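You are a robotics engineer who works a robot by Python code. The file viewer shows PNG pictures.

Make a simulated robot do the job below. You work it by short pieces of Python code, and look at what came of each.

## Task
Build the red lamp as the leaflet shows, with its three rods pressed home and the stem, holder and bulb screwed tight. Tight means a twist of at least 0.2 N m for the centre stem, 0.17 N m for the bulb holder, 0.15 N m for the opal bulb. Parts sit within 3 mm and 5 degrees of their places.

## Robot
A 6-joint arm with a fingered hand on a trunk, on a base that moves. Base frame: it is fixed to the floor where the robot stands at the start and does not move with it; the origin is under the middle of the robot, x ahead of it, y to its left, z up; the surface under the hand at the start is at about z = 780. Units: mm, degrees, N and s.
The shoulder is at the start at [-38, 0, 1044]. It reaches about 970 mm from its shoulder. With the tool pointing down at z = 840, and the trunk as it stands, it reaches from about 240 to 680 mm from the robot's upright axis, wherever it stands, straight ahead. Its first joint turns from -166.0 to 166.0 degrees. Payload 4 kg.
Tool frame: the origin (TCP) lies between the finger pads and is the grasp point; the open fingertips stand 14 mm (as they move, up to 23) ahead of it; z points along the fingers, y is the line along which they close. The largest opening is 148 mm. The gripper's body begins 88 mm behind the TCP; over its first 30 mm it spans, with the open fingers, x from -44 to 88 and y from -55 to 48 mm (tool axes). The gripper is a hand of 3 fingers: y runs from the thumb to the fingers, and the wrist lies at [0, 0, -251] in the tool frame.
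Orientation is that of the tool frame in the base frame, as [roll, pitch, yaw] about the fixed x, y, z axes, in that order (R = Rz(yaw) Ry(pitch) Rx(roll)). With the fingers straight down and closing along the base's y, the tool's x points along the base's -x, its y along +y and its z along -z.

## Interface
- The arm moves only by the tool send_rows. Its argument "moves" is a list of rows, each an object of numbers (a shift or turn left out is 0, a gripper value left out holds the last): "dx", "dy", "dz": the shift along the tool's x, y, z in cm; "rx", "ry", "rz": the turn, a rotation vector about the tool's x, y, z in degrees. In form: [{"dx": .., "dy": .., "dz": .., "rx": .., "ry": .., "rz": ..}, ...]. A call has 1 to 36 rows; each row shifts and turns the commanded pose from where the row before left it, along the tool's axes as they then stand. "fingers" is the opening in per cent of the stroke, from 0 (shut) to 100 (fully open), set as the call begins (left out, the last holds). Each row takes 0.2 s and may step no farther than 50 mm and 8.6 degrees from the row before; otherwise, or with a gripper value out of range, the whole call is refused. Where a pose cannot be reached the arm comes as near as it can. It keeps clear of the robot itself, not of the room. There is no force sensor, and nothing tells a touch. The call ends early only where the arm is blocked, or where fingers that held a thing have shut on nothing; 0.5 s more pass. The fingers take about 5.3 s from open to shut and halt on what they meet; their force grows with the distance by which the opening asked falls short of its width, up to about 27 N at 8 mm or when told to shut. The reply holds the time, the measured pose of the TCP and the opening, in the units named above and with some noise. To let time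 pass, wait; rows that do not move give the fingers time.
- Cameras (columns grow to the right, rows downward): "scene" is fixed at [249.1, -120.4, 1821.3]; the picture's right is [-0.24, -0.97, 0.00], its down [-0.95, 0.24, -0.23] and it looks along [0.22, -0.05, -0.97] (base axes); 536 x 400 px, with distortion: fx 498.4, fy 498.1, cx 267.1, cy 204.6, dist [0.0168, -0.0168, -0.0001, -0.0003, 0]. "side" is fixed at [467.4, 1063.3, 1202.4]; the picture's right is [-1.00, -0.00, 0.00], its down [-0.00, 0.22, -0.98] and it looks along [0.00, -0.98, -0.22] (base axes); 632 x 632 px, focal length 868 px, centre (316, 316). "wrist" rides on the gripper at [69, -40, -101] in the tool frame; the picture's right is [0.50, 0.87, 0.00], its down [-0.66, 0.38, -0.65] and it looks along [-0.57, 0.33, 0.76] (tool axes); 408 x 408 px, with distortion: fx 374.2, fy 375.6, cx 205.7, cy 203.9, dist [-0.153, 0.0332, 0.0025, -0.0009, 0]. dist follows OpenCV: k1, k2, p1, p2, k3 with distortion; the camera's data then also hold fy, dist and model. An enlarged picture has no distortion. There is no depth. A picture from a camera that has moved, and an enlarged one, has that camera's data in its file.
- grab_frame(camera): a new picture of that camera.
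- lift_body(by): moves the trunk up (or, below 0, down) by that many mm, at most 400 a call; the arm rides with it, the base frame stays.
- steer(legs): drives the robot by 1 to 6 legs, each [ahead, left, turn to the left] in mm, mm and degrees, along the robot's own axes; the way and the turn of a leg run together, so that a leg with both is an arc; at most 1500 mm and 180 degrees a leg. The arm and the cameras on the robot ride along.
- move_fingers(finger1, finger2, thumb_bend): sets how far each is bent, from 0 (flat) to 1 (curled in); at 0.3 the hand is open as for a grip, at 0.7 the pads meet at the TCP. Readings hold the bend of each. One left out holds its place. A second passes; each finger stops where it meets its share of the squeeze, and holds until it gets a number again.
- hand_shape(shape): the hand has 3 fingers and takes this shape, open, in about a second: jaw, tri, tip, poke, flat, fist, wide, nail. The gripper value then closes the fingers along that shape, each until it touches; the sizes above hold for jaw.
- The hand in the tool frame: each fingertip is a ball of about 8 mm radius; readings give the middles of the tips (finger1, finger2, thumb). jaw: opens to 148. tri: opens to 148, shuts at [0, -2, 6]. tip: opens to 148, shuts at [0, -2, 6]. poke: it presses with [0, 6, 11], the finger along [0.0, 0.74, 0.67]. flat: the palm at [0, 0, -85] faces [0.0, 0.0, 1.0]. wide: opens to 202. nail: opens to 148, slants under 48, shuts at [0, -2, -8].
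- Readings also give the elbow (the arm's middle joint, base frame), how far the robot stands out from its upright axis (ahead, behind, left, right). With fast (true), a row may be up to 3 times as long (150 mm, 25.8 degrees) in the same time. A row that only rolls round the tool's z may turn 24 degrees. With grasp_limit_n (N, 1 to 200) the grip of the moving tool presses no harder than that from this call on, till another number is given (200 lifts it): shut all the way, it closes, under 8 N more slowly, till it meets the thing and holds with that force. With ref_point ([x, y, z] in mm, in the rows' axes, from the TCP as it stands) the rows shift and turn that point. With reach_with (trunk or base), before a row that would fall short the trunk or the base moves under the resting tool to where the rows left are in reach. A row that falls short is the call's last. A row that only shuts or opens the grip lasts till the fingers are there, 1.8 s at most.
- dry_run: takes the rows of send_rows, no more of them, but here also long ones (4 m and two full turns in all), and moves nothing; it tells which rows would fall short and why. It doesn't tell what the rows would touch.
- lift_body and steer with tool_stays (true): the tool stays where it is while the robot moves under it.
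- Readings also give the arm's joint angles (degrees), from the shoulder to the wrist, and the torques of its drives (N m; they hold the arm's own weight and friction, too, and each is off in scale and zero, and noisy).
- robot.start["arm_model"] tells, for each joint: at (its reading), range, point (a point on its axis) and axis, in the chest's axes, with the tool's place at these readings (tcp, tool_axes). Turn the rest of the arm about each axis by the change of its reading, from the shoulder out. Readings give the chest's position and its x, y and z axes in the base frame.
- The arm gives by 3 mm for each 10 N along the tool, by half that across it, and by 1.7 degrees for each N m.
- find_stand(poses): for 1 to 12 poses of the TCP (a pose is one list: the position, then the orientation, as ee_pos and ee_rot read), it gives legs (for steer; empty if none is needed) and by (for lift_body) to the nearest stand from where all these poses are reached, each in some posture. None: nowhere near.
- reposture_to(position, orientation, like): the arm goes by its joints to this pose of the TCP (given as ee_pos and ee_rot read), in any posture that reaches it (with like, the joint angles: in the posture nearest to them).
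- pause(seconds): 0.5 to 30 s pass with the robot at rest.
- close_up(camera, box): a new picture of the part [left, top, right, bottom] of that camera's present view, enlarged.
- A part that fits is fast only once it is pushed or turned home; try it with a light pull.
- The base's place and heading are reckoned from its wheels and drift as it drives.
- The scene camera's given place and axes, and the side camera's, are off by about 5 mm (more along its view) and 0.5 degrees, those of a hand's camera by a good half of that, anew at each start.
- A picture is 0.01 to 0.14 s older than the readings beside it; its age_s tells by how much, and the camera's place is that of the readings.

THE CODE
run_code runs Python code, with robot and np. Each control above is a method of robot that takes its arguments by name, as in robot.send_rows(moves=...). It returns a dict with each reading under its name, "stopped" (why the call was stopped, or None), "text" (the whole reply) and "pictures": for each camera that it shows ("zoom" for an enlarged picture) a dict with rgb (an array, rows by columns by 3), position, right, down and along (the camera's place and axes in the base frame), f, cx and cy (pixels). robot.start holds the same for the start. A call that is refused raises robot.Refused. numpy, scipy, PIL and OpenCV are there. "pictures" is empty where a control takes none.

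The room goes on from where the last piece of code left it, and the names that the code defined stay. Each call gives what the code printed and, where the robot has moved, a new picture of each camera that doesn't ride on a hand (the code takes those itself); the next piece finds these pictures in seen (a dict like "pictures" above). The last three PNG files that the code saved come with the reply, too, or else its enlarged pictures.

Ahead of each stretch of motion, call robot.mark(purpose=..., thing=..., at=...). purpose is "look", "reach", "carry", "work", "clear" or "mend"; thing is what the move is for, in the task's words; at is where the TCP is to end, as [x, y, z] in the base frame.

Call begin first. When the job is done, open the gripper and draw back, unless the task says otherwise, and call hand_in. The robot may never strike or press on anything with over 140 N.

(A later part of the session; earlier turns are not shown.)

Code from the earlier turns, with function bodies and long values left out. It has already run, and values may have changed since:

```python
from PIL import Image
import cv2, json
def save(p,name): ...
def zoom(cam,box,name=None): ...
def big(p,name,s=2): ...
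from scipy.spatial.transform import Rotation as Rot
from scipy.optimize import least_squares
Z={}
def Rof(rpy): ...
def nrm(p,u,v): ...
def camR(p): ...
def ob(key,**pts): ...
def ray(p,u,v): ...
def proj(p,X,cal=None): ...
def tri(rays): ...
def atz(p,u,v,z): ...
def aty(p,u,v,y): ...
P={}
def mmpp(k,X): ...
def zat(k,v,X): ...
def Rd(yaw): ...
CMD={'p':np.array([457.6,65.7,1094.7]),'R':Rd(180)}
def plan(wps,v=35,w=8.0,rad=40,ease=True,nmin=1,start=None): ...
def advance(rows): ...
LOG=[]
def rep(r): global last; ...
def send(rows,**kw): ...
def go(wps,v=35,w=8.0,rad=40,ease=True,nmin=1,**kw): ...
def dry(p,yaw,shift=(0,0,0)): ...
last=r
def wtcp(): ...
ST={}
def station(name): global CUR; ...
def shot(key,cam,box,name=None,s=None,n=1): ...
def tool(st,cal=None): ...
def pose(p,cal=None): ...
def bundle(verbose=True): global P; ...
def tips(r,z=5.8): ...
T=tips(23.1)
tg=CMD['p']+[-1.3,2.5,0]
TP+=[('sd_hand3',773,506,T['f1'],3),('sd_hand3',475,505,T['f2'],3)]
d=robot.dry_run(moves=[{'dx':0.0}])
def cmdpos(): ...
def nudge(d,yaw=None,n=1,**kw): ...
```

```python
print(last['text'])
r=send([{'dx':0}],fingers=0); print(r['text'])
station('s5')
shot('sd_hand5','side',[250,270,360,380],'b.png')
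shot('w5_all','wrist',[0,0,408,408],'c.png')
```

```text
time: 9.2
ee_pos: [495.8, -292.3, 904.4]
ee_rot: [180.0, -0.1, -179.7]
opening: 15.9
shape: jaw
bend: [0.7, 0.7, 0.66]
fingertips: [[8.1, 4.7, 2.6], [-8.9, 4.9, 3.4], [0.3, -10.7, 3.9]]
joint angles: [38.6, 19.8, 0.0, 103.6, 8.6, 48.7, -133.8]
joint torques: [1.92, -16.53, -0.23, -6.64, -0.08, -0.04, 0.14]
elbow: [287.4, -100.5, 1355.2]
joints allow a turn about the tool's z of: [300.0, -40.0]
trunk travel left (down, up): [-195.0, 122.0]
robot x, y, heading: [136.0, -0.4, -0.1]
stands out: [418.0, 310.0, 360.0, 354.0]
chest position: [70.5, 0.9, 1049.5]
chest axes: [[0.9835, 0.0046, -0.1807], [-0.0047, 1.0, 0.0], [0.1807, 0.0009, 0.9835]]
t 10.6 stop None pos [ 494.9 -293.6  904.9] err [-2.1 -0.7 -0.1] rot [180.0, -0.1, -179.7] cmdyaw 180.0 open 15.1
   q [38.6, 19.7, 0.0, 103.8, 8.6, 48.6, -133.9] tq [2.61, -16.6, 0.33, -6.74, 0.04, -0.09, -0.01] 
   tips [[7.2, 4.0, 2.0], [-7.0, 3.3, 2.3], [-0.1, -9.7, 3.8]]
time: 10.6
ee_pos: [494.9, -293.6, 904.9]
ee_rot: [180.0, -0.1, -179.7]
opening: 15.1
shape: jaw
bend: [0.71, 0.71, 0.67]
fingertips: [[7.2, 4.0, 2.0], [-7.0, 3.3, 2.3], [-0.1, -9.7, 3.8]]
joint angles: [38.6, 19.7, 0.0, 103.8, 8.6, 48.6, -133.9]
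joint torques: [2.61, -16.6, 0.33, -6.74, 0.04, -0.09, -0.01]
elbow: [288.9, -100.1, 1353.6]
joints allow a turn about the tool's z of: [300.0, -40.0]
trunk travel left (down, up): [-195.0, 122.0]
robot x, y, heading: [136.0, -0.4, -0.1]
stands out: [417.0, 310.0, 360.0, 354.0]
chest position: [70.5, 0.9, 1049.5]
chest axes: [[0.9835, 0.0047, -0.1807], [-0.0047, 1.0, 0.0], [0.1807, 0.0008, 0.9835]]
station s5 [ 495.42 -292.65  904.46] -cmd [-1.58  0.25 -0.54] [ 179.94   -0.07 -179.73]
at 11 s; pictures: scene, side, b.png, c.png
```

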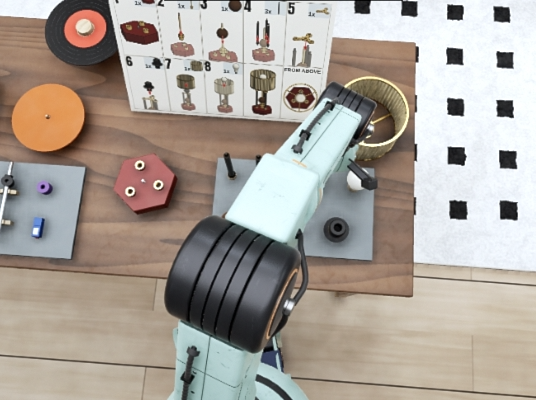

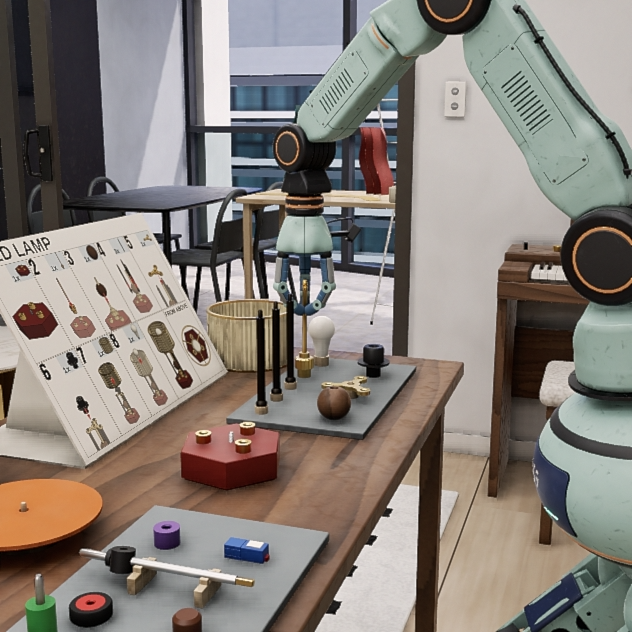

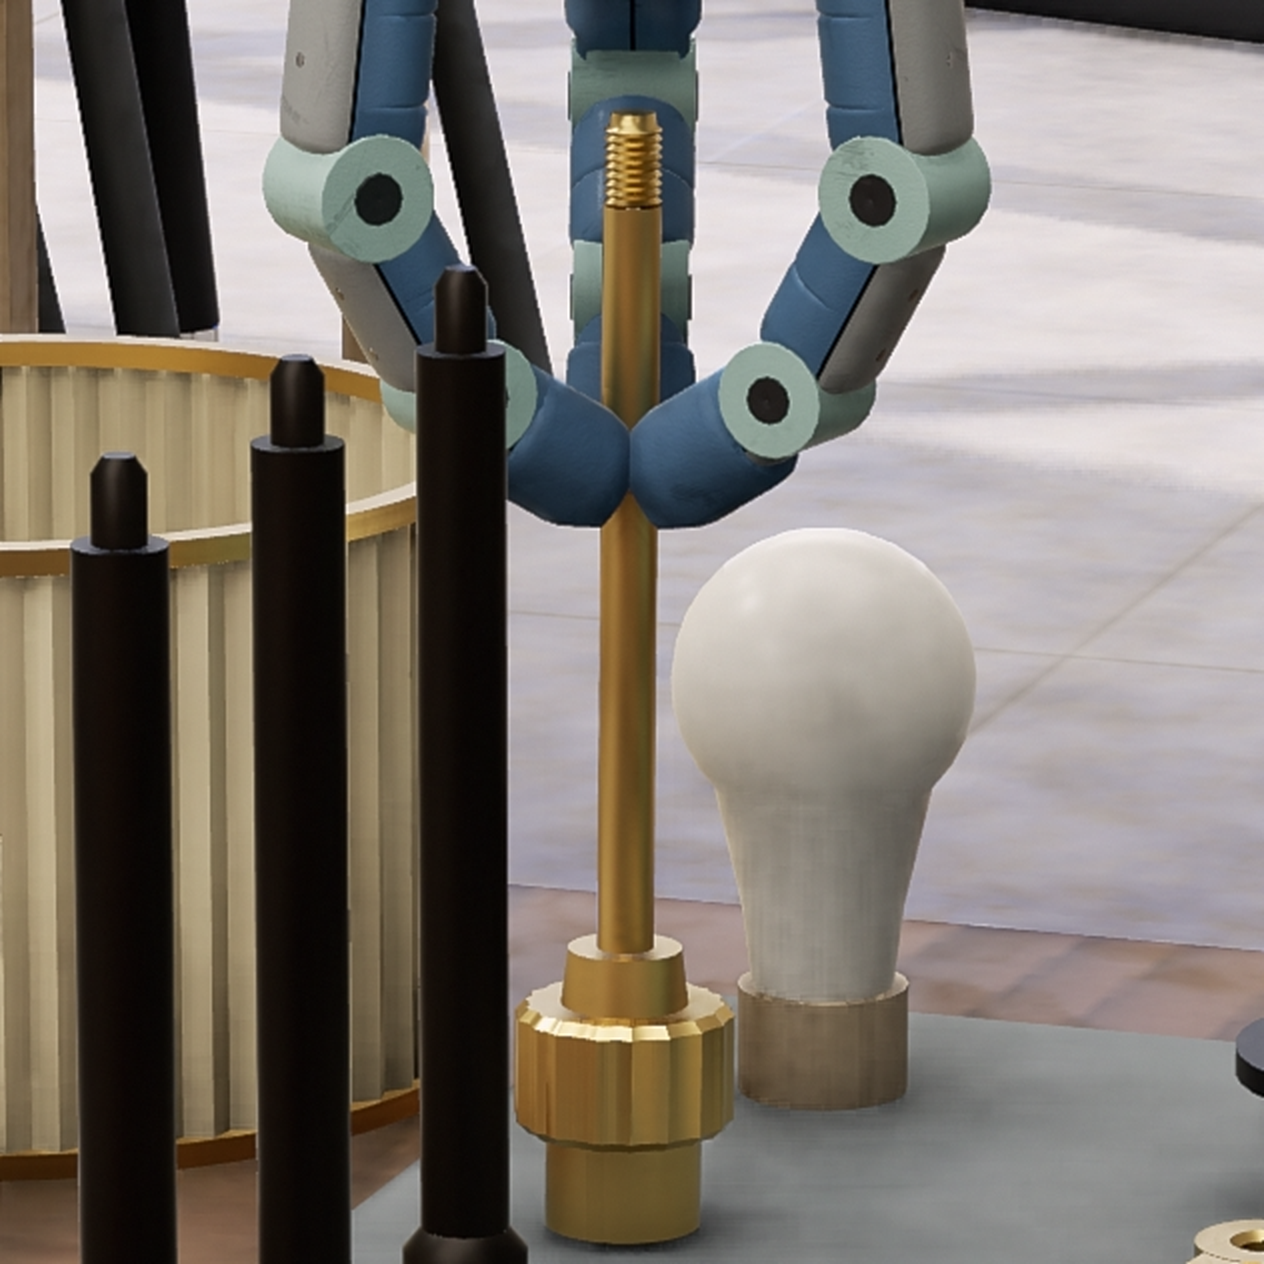

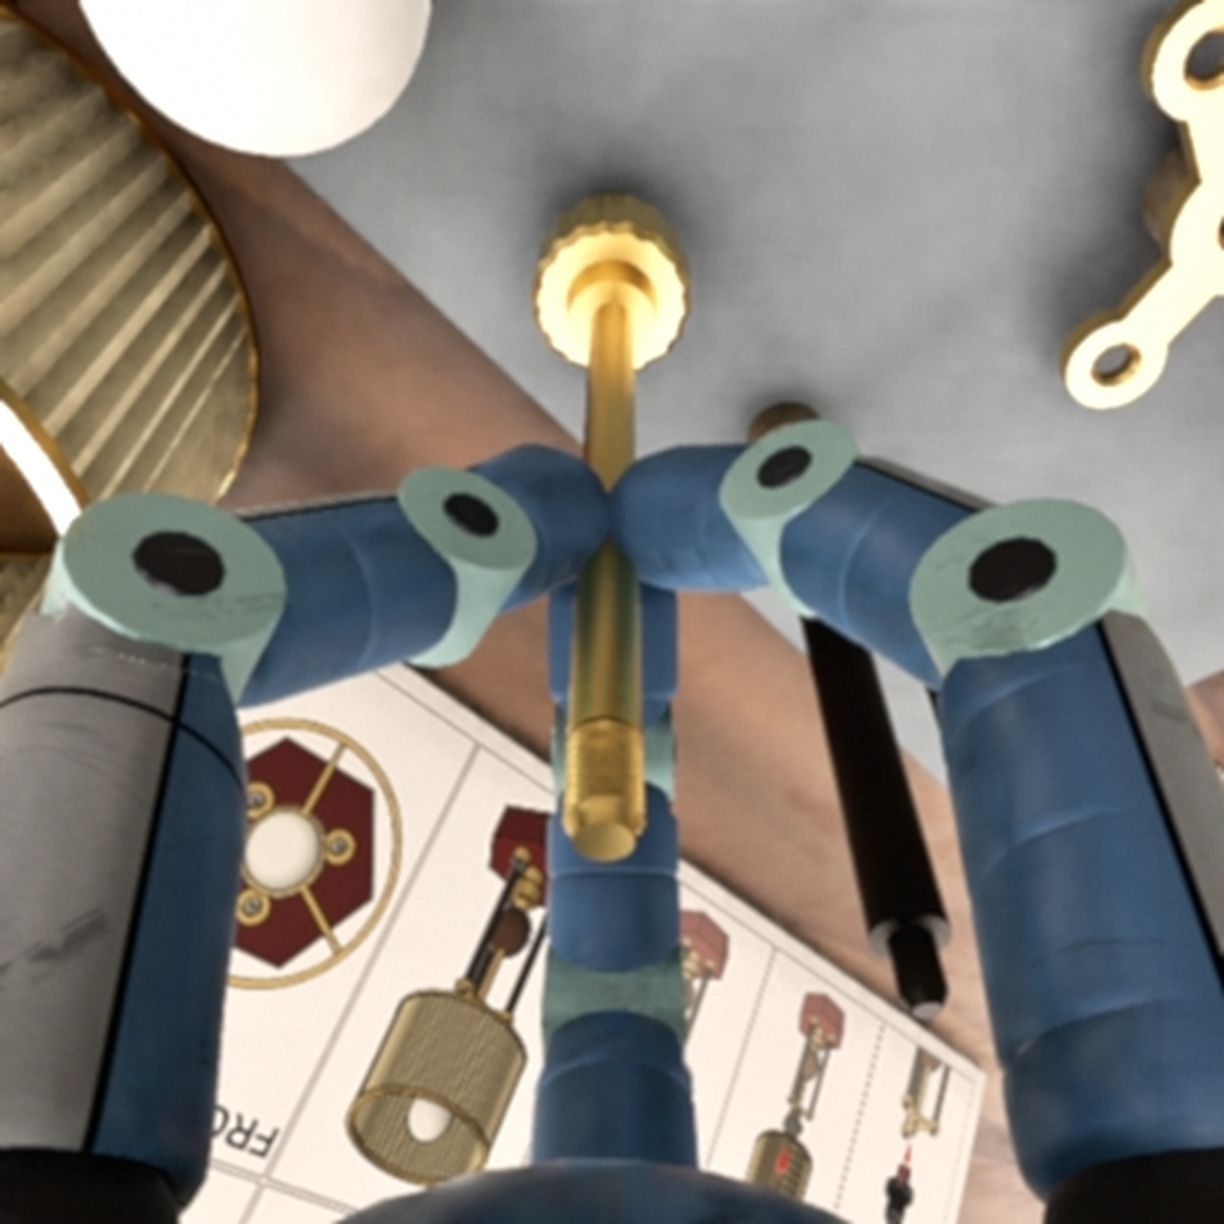

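```python
CMD['p']=np.array([495.9,-292.8,904.7]);CMD['R']=Rof([180,-0.06,180.28])
robot.mark(purpose='carry',thing='centre stem',at=[579,64,935])
r=go([([496.3,-292.5,940],180.28),([497,-292,1082],195),([560,-50,1082],240),([578.7,64,1010],260),([578.7,64,949],265)],v=38,rad=40)
station('s6'); print(cmdpos().mean(0),CMD['p'])
shot('sd6','side',[180,350,285,455],'a.png')
shot('w6_all','wrist',[0,0,408,408],'b.png')
shot('sc6','scene',[98,141,187,207],'c.png')
```

```text
t 14.8 stop None pos [581.1  63.3 951.1] err [ 2.4 -0.7  2.1] rot [180.0, -0.1, -95.6] cmdyaw -95.0 open 15.1
   q [-7.9, 13.0, 0.0, 102.6, -1.8, 54.0, -165.4] tq [0.26, -15.39, 0.05, -7.58, -0.01, -0.08, 0.01] 
   tips [[7.2, 4.0, 2.0], [-7.0, 3.3, 2.3], [-0.1, -9.7, 3.8]]
station s6 [580.71  64.01 950.43] -cmd [2.01 0.01 1.43] [180.    -0.07 -95.6 ]
[580.14  63.44 949.27] [578.7  64.  949. ]
at 15 s; pictures: scene, side, a.png, b.png, c.png
```

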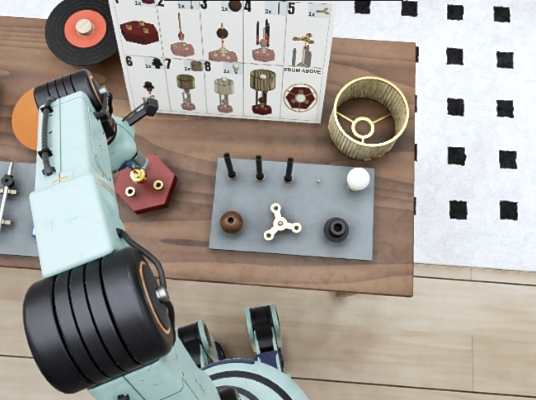

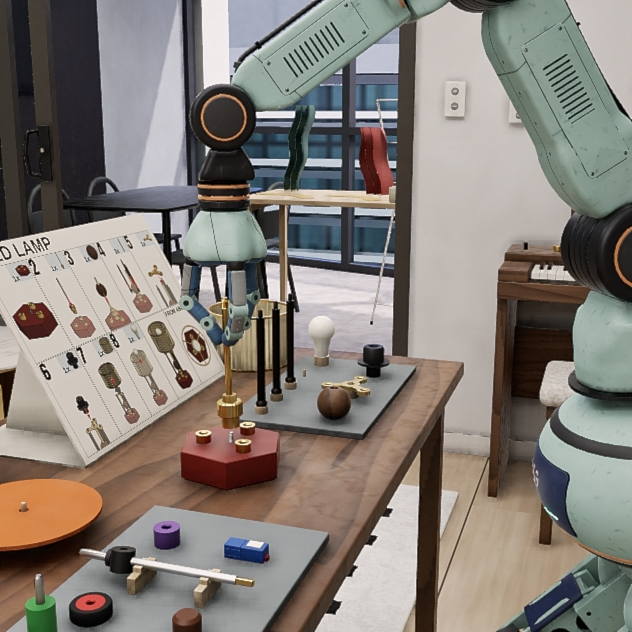

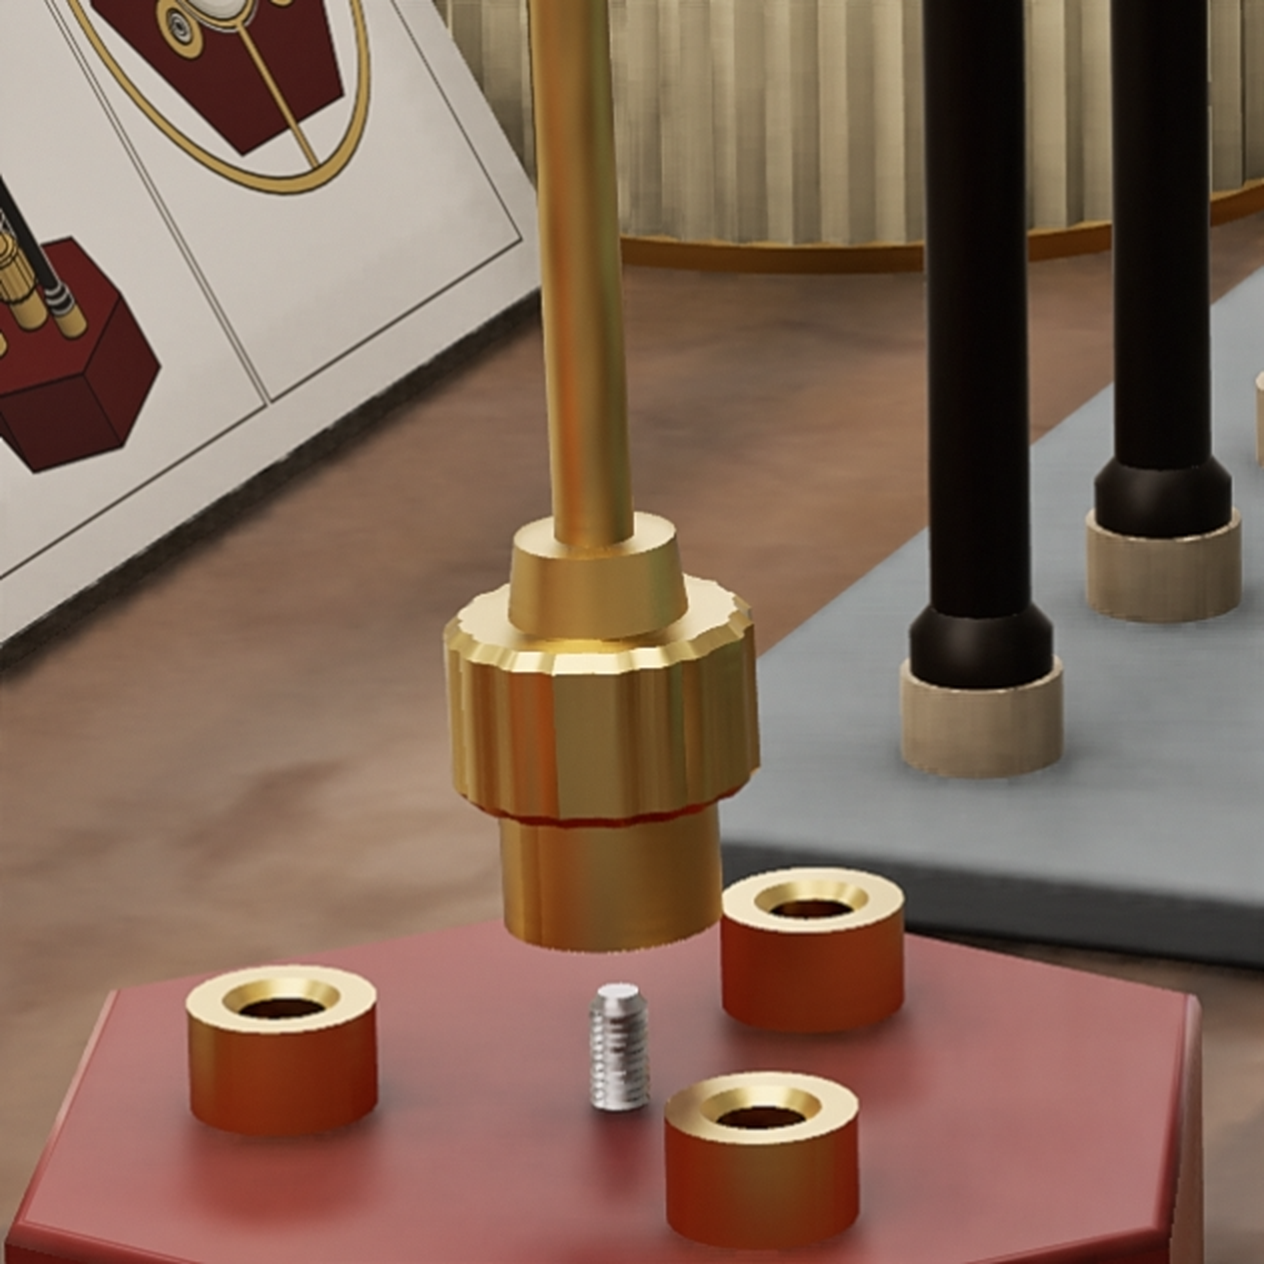

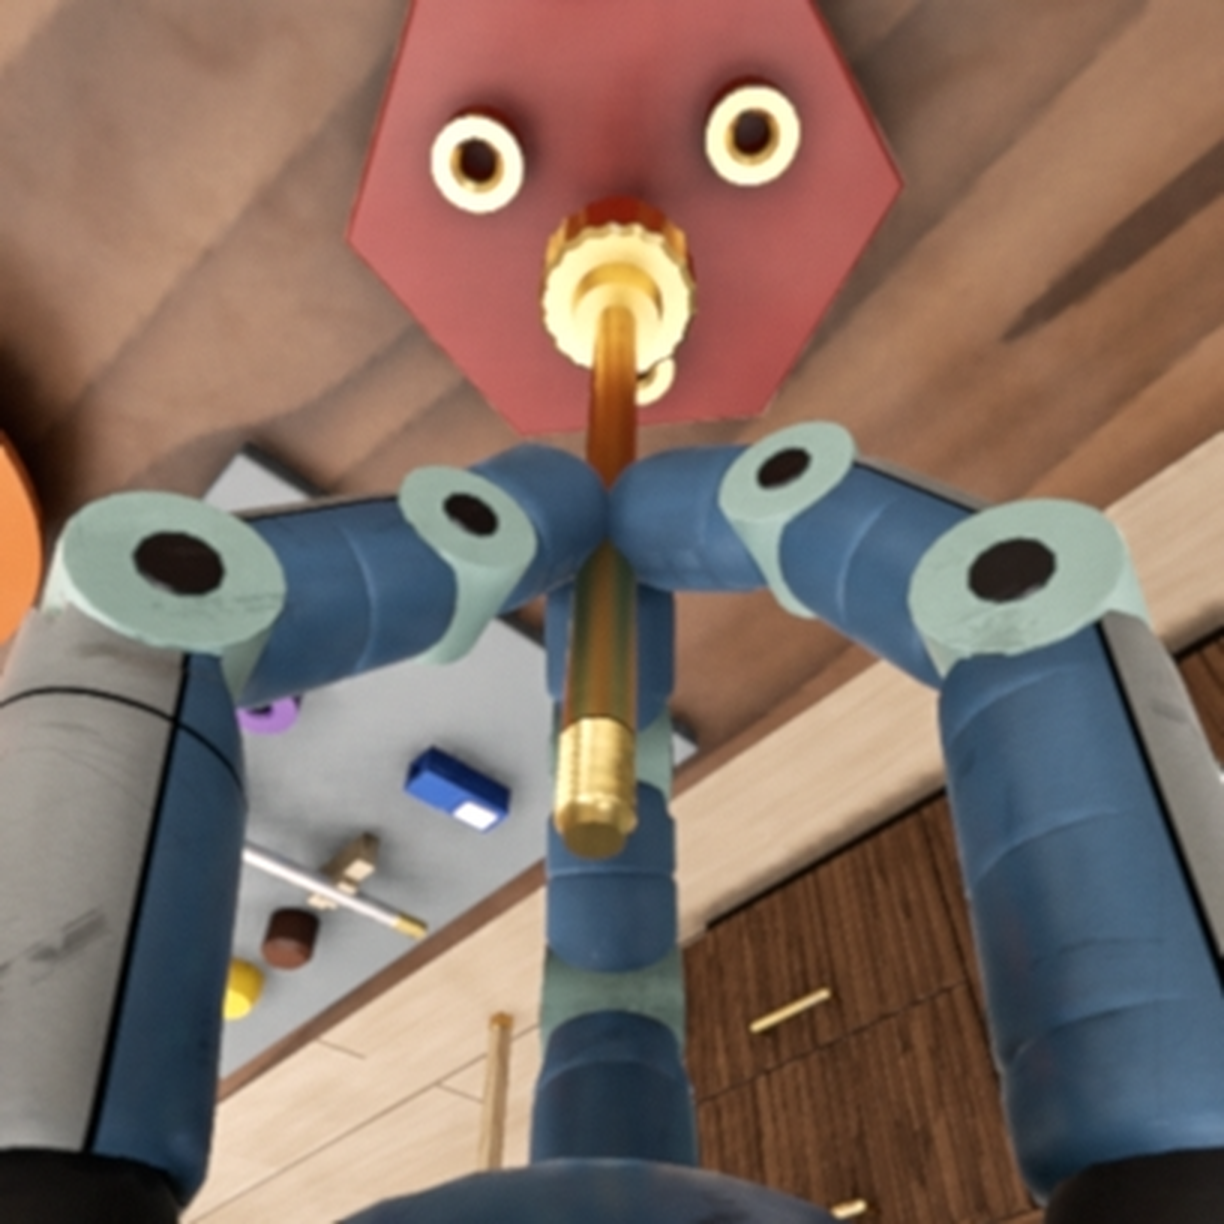

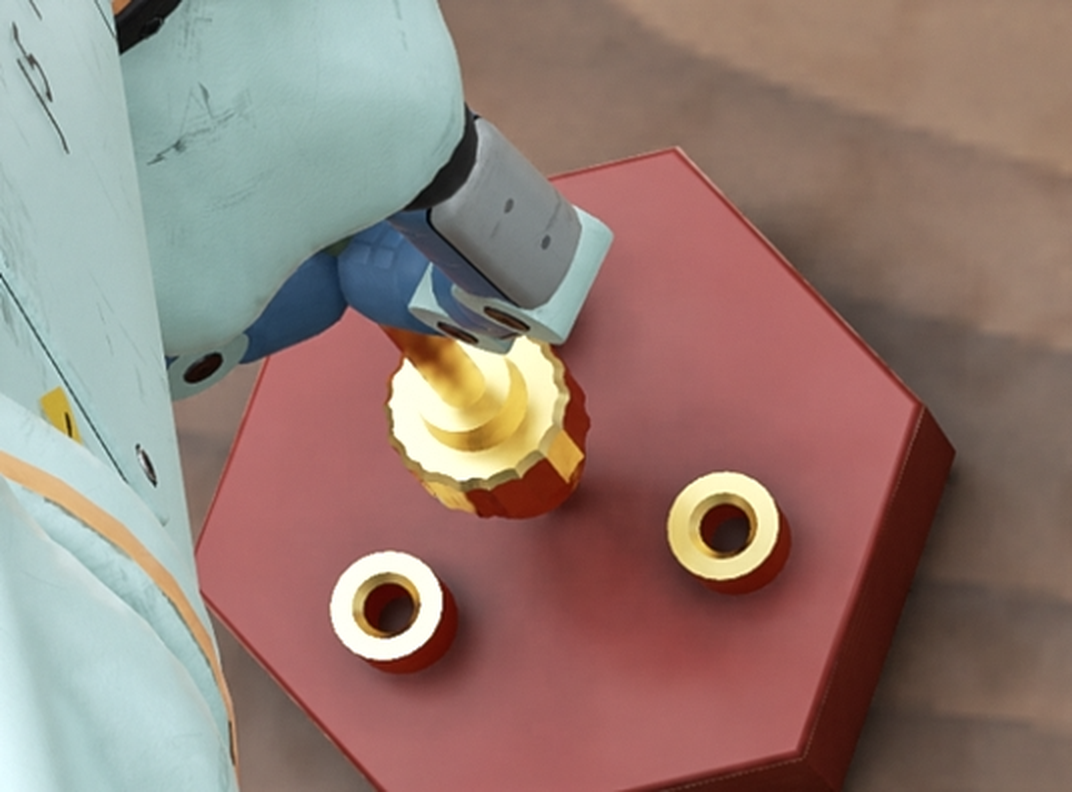

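```python
from scipy.ndimage import map_coordinates, gaussian_filter
CMD['p']=np.array([580.2,63.5,949.1]);CMD['R']=Rot.from_euler('z',-0.28,degrees=True).as_matrix()@CMD['R']
ob('w6_all',sA=(478,163),sB=(753,135))
ob('sd6',sA=(282,999),sB=(812,899),sC=(762,1107),stud=(618,990))
ob('sc6',sB=(723,526),sC=(387,605))
bundle(False); print({n:P[n] for n in ('stud','sA','sB','sC')},tool('s6')[0])
def feats(model,x,k):
    o,_=pose(Z[k]); a=np.array([np.tan(np.radians(x[3])),np.tan(np.radians(x[4])),1.]);a/=np.linalg.norm(a)
    A=[];B=[]
    for f in model:
        if Z[k]['cam'][:2] not in f[-1]: continue
        off=np.zeros(3)
        c=x[:3]; w=o-c; w=w-a*(w@a); D=np.linalg.norm(w); e1=w/D; e2=np.cross(a,e1)
        if f[0]=='cyl':
            _,r,h1,h2,_=f
            for sg in(-1,1):
                th=np.arccos(r/D); n=e1*np.cos(th)+sg*e2*np.sin(th)
                for h in np.linspace(h1,h2,14): A.append(c+a*h+r*n);B.append(c+a*(h+.2)+r*n)
        elif f[0]=='circ':
            _,r,h,t1,t2,_=f
            for t in np.radians(np.linspace(t1,t2,int(abs(t2-t1)/10)+1)):
                A.append(c+a*h+r*(e1*np.cos(t)+e2*np.sin(t)));B.append(c+a*h+r*(e1*np.cos(t+.01)+e2*np.sin(t+.01)))
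        elif f[0]=='sph':
            _,r,h,_=f; cc=c+a*h; d=o-cc; L=np.linalg.norm(d); d/=L; u=np.cross(d,a);u/=np.linalg.norm(u); v=np.cross(d,u); rr=r*np.sqrt(1-r*r/L/L)
            for t in np.radians(np.arange(0,360,5)):
                A.append(cc+d*r*r/L+rr*(u*np.cos(t)+v*np.sin(t)));B.append(cc+d*r*r/L+rr*(u*np.cos(t+.01)+v*np.sin(t+.01)))
    return np.array(A),np.array(B)
def edges(k,uv,nn,W):
    p=Z[k];s=p['s']
    if 'g' not in p: p['g']=gaussian_filter(np.asarray(p['rgb'],float),(.7,.7,0))
    ts=np.arange(-W-2,W+2.01,.5); q=uv[:,None,:]+ts[None,:,None]*nn[:,None,:]; q=(q+.5)/s-.5
    I=np.stack([map_coordinates(p['g'][...,c],[q[...,1],q[...,0]],order=3,mode='nearest') for c in range(3)],-1)
    G=np.linalg.norm(I[:,4:]-I[:,:-4],axis=-1); tt=ts[2:-2]
    pk=np.zeros_like(G,bool); pk[:,1:-1]=(G[:,1:-1]>=G[:,:-2])&(G[:,1:-1]>=G[:,2:])
    sc=np.sqrt(G)*np.exp(-.5*(tt/(.7*W))**2)*pk
    j=sc.argmax(1); g=G[np.arange(len(j)),j]*(sc.max(1)>0)
    H,Wd=p['g'].shape[:2]; ok=(g>5)&(uv[:,0]>3)&(uv[:,1]>3)&(uv[:,0]<Wd*s-4)&(uv[:,1]<H*s-4)
    return uv+tt[j][:,None]*nn,ok
def fit(model,x0,keys,win=(1.5,1.0,0.7,0.5),prior=(50,50,50,20,20),out=None,F=None):
    F=F or feats
    x0=np.array(x0,float);x=x0.copy()
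    for wmm in win:
        D=[]
        for k in keys:
            A,B=F(model,x,k); uv=proj(k,A); t=proj(k,B)-uv; t/=np.linalg.norm(t,axis=1)[:,None]; nn=np.c_[-t[:,1],t[:,0]]
            m=mmpp(k,A.mean(0)); e,ok=edges(k,uv,nn,max(wmm/m,2.5)); D.append((k,e,nn,ok,m))
        def res(x): return np.concatenate([(((proj(k,F(model,x,k)[0])-e)*nn).sum(1)*m/.15)[ok] for k,e,nn,ok,m in D]+[(x-x0)/np.array(prior)]*10)
        s=least_squares(res,x,loss='cauchy',f_scale=max(1,wmm*2)); x=s.x
    print('fit',x,[(k,int(ok.sum()),round(float(np.median(abs((((proj(k,F(model,x,k)[0])-e)*nn).sum(1)*m)[ok]))),2)) for k,e,nn,ok,m in D])
    if out:
        tiles=[]
        for k in keys:
            p=Z[k];im=np.array(Image.fromarray(p['rgb'].astype(np.uint8)).resize((p['rgb'].shape[1]*p['s'],p['rgb'].shape[0]*p['s']),Image.LANCZOS))
            uv=proj(k,F(model,x,k)[0])
            for u,v in uv: cv2.circle(im,(int(round(u)),int(round(v))),2,(0,255,0),-1)
            lo=np.clip(uv.min(0)-40,0,None).astype(int);hi=(uv.max(0)+40).astype(int)
            c=im[lo[1]:hi[1],lo[0]:hi[0]]; f=min(800/c.shape[0],650/c.shape[1]); c=cv2.resize(c,None,fx=f,fy=f,interpolation=cv2.INTER_AREA if f<1 else cv2.INTER_CUBIC)
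            tiles.append(np.pad(c,((0,802-c.shape[0]),(0,4),(0,0))))
        Image.fromarray(np.hstack(tiles)).save(out)
    return x
STEM=[('cyl',11,1,10,'si'),('circ',11,0,-70,70,'si'),('cyl',3.95,45,98,'si'),('cyl',3.95,70,100,'wr'),('cyl',3.95,125,145,'wr si'),('circ',2.85,158.5,0,350,'wr'),('circ',8.2,39.5,-70,70,'wr sc si')]
x=fit(STEM,[*P['stem'][:2],P['stem'][2]-158.5,0,0],['sd_hand3','w3_all','sc_stem'],out='a.png')
shot('sd6b','side',[160,290,300,430])
x=fit(STEM,[579.2,63.8,835.5,1.1,0],['sd6','sd6b','w6_all','sc6'],out='b.png')
```

```text
tp w1_all [5.21 1.27]
  tp w1_all [-5.39  3.13]
  tp w1_all [ 1.28 -9.37]
  tp sd_hand3 [-4.59 -0.96]
cost 28.774232603299666
  scene [ 4.68 -0.12  2.03 -0.36 -0.38 -0.11]
  side [-1.3   0.44  2.95 -0.21 -0.12 -0.15]
  wrist [ 0.03  1.68 -3.57 -0.14  0.35  0.1 ]
  s0 [-1.1  -0.43 -0.04 -0.01  0.03 -0.  ]
  s1 [-0.07 -0.01  0.    0.   -0.   -0.  ]
  s2 [-0.31  0.59  0.03  0.01 -0.02 -0.01]
  s3 [ 0.22 -0.21  0.04  0.03 -0.02  0.01]
  s6 [ 0.32 -0.15 -0.04 -0.01 -0.02  0.  ]
{'stud': array([578.08,  64.75, 827.9 ]), 'sA': array([612.09,  64.8 , 826.83]), 'sB': array([561.04,  35.27, 826.88]), 'sC': array([561.02,  94.18, 826.86])} [581.03  63.86 950.39]
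fit [ 496.89 -291.96  790.64   -0.      0.06] [('sd_hand3', 113, 0.06), ('w3_all', 103, 0.12), ('sc_stem', 15, 0.07)]
fit [578.25  66.18 836.68   1.79  -1.26] [('sd6', 84, 0.06), ('sd6b', 109, 0.09), ('w6_all', 69, 0.12), ('sc6', 15, 0.25)]
at 15 s; pictures: a.png, b.png
```

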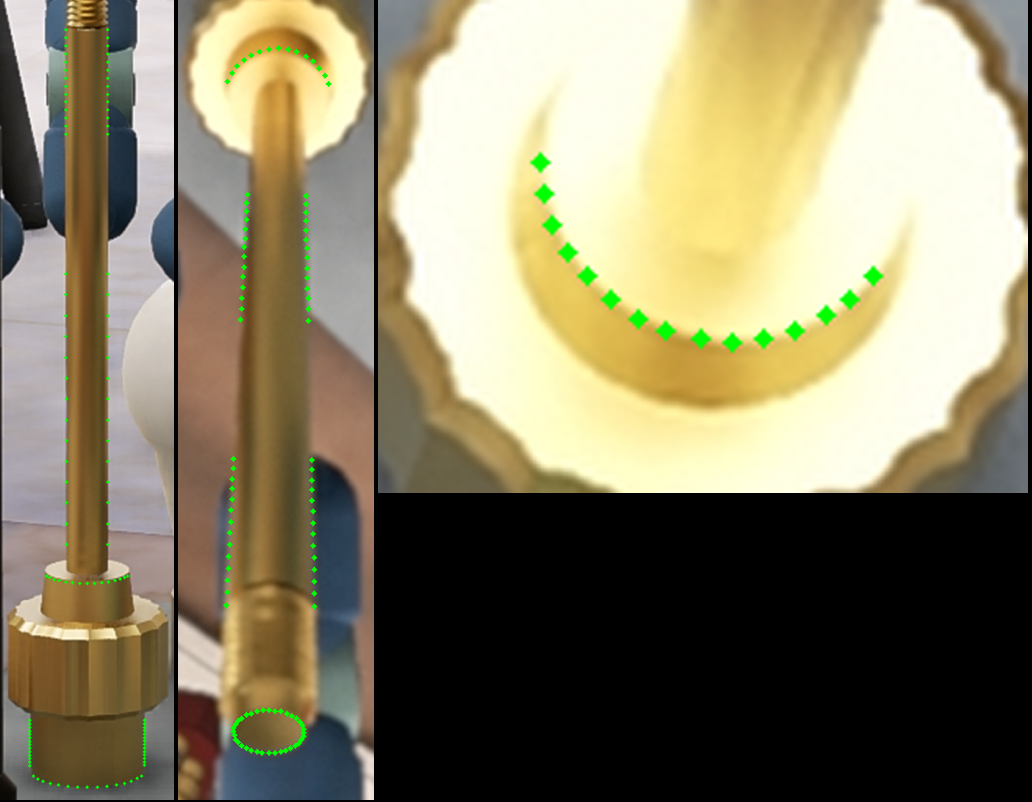

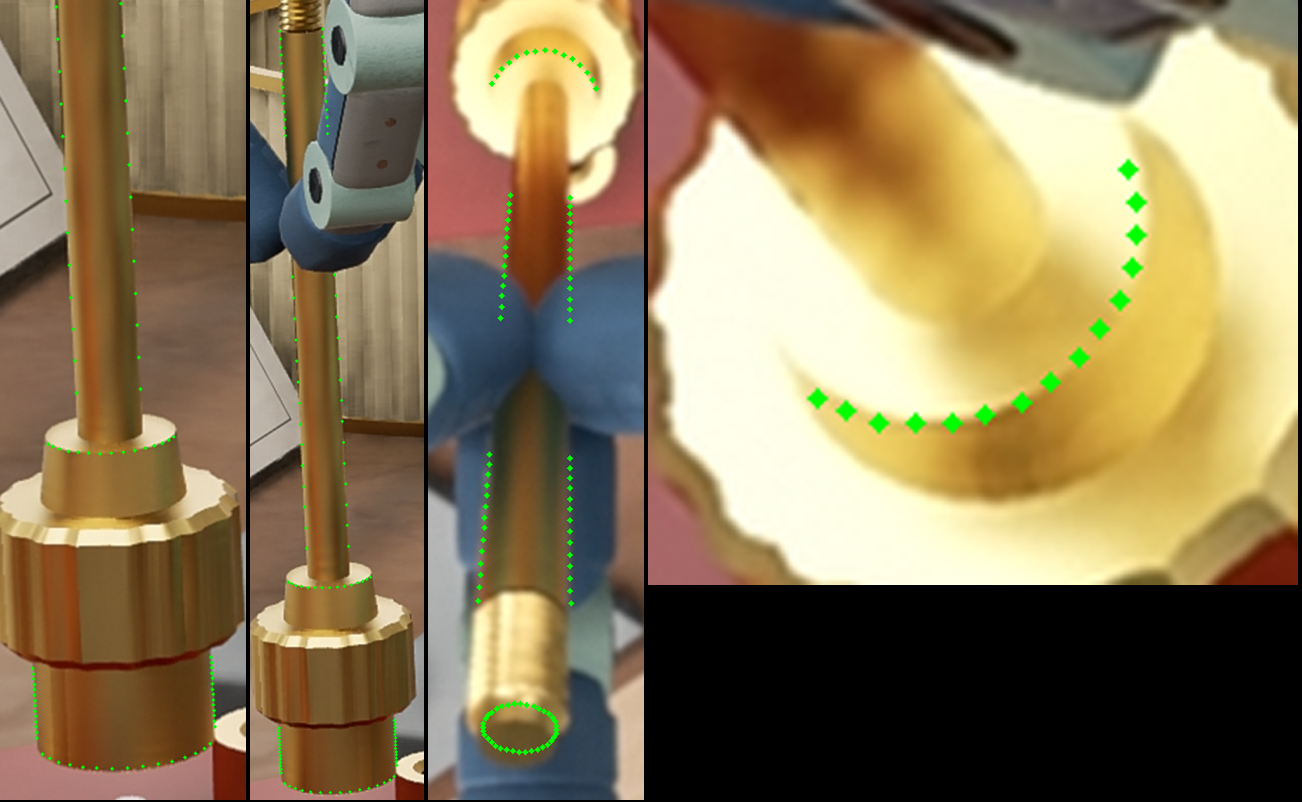

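```python
x=fit(STEM,[578.25,65.7,836.68,1.79,-0.6],['sd6','sd6b','w6_all','sc6'],win=(.6,.5,.4))
off=x[:3]-tool('s6')[0]; print(off)
r=go([(P['stud']+[0,0,0.8]-off,None)],v=4,ease=False)
station('s7')
shot('sd7','side',[180,350,285,455],'a.png');shot('sd7b','side',[160,290,300,430])
shot('w7_all','wrist',[0,0,408,408]);shot('sc7','scene',[98,141,187,207])
def sockfeat(model,x,k):
    A=[];B=[]
    for c,r in model:
        for t in np.radians(np.arange(0,360,10)):
            A.append(c+x[:3]+r*np.array([np.cos(t),np.sin(t),0]));B.append(c+x[:3]+r*np.array([np.cos(t+.01),np.sin(t+.01),0]))
    return np.array(A),np.array(B)
def resect(k,model):
    d=fit(model,[0,0,0],[k],prior=(5,5,.5),F=sockfeat,win=(1.5,1,.6)); ST[Z[k]['st']]['c'][:3]-=d; print('tcp',tool(Z[k]['st'])[0],'cmd',CMD['p'])
resect('w7_all',[(P['sA'],9.55),(P['sB'],9.55)])
x=fit(STEM,[*(tool('s7')[0]+off),x[3],x[4]],['sd7','sd7b','w7_all','sc7'],out='b.png',win=(.8,.6,.5,.4)); print(x[:3]-P['stud'])
```

```text
fit [578.38  65.41 836.83   1.63  -0.42] [('sd6', 71, 0.05), ('sd6b', 103, 0.08), ('w6_all', 93, 0.13), ('sc6', 15, 0.2)]
[  -2.65    1.55 -113.56]
t 15.5 stop None pos [579.6  62.8 941.8] err [-1.13 -0.4  -0.45] rot [180.0, -0.1, -95.7] cmdyaw -95.3 open 15.1
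   q [-7.8, 13.5, 0.0, 103.2, -1.8, 52.9, -165.4] tq [0.46, -16.31, 0.34, -7.6, 0.03, -0.12, 0.0] 
   tips [[7.2, 4.0, 2.0], [-7.0, 3.3, 2.3], [-0.1, -9.7, 3.8]]
station s7 [579.16  63.14 942.05] -cmd [-1.57 -0.06 -0.2 ] [179.99  -0.1  -95.62]
fit [-1.15  0.08  0.04] [('w7_all', 72, 0.2)]
tcp [580.31  63.06 942.01] cmd [580.73  63.2  942.25]
fit [578.33  65.28 829.69   1.41  -1.23] [('sd7', 83, 0.09), ('sd7b', 89, 0.07), ('w7_all', 92, 0.11), ('sc7', 14, 0.21)]
[0.25 0.52 1.8 ]
at 16 s; pictures: scene, side, a.png, b.png
```

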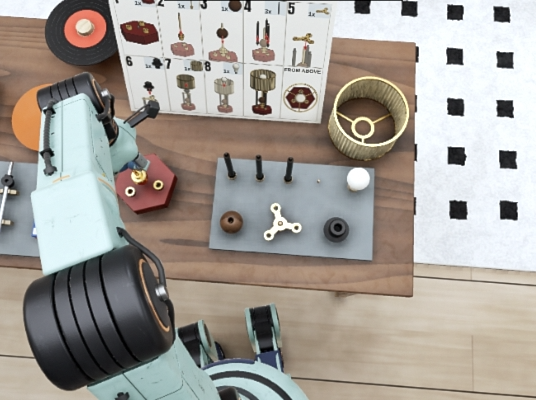

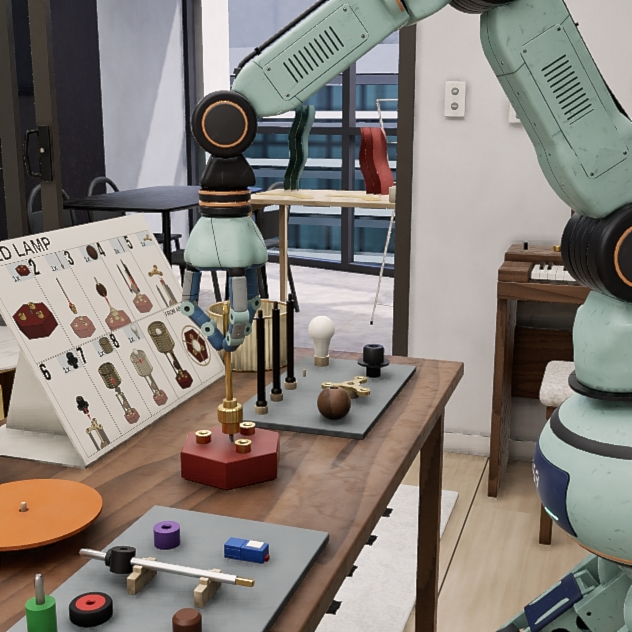

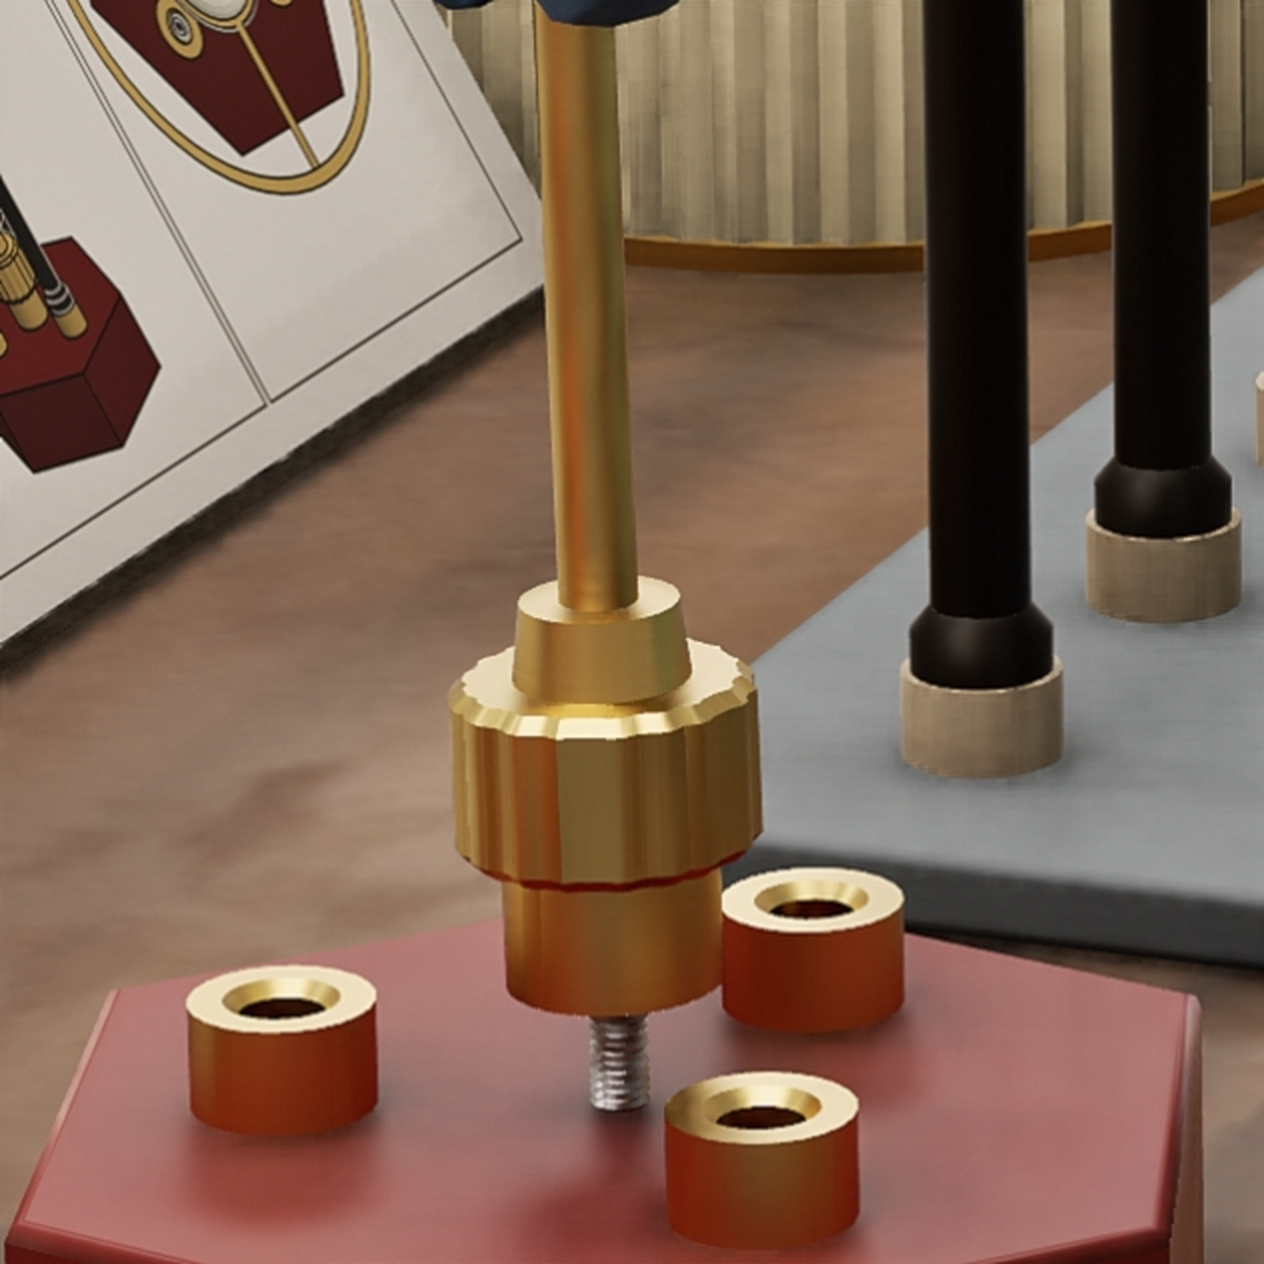

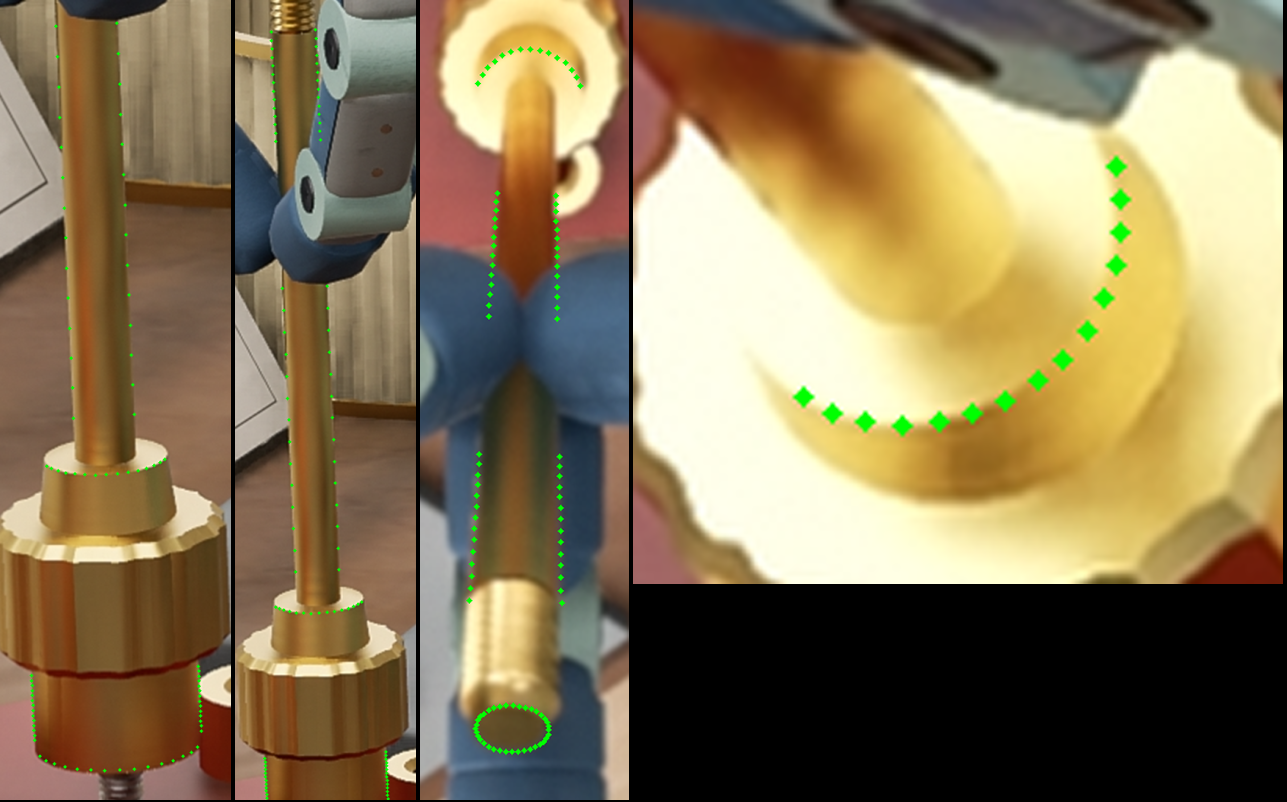

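```python
a=CMD['p']+[-0.6,-0.3,-4.5]
r=go([(a,None),([578.2,64.6,a[2]-3],None)],v=2.3,rad=1,ease=False)
def stemlook(n,x0,model=None):
    station('s%s'%n)
    shot('sd%s'%n,'side',[180,350,285,455],'a.png');shot('sd%sb'%n,'side',[160,290,300,430])
    shot('w%s'%n,'wrist',[0,0,408,408],'b.png');shot('sc%s'%n,'scene',[98,141,187,207])
    if model: resect('w%s'%n,model)
    x=fit(STEM,x0,['sd%s'%n,'sd%sb'%n,'w%s'%n,'sc%s'%n],win=(1.5,1,.6,.5,.4)); print('foot-stud',x[:3]-P['stud'])
    return x
x=stemlook(8,[578.1,64.7,last['ee_pos'][2]-112.5,.3,0],[(P['sA'],9.55),(P['sB'],9.55)])
```

```text
t 16.7 stop None pos [578.2  64.5 933.5] err [-0.   -0.1  -1.25] rot [180.0, -0.2, -95.7] cmdyaw -95.3 open 14.8
   q [-8.0, 14.0, 0.0, 104.0, -1.9, 51.7, -165.2] tq [0.03, -16.55, 0.17, -9.35, -0.27, -0.72, 0.03] 
   tips [[7.2, 4.0, 2.0], [-7.0, 3.3, 2.3], [-0.1, -9.7, 3.8]]
station s8 [577.23  65.02 933.19] -cmd [-0.97  0.42 -1.57] [179.94  -0.11 -95.62]
fit [-1.25  0.84 -0.12] [('w8', 72, 0.18)]
tcp [578.47  64.18 933.31] cmd [578.2   64.6  934.75]
fit [578.06  65.27 820.62   0.22  -0.48] [('sd8', 83, 0.05), ('sd8b', 66, 0.07), ('w8', 97, 0.11), ('sc8', 15, 0.08)]
foot-stud [-0.01  0.52 -7.28]
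at 17 s; pictures: scene, side, a.png, b.png
```

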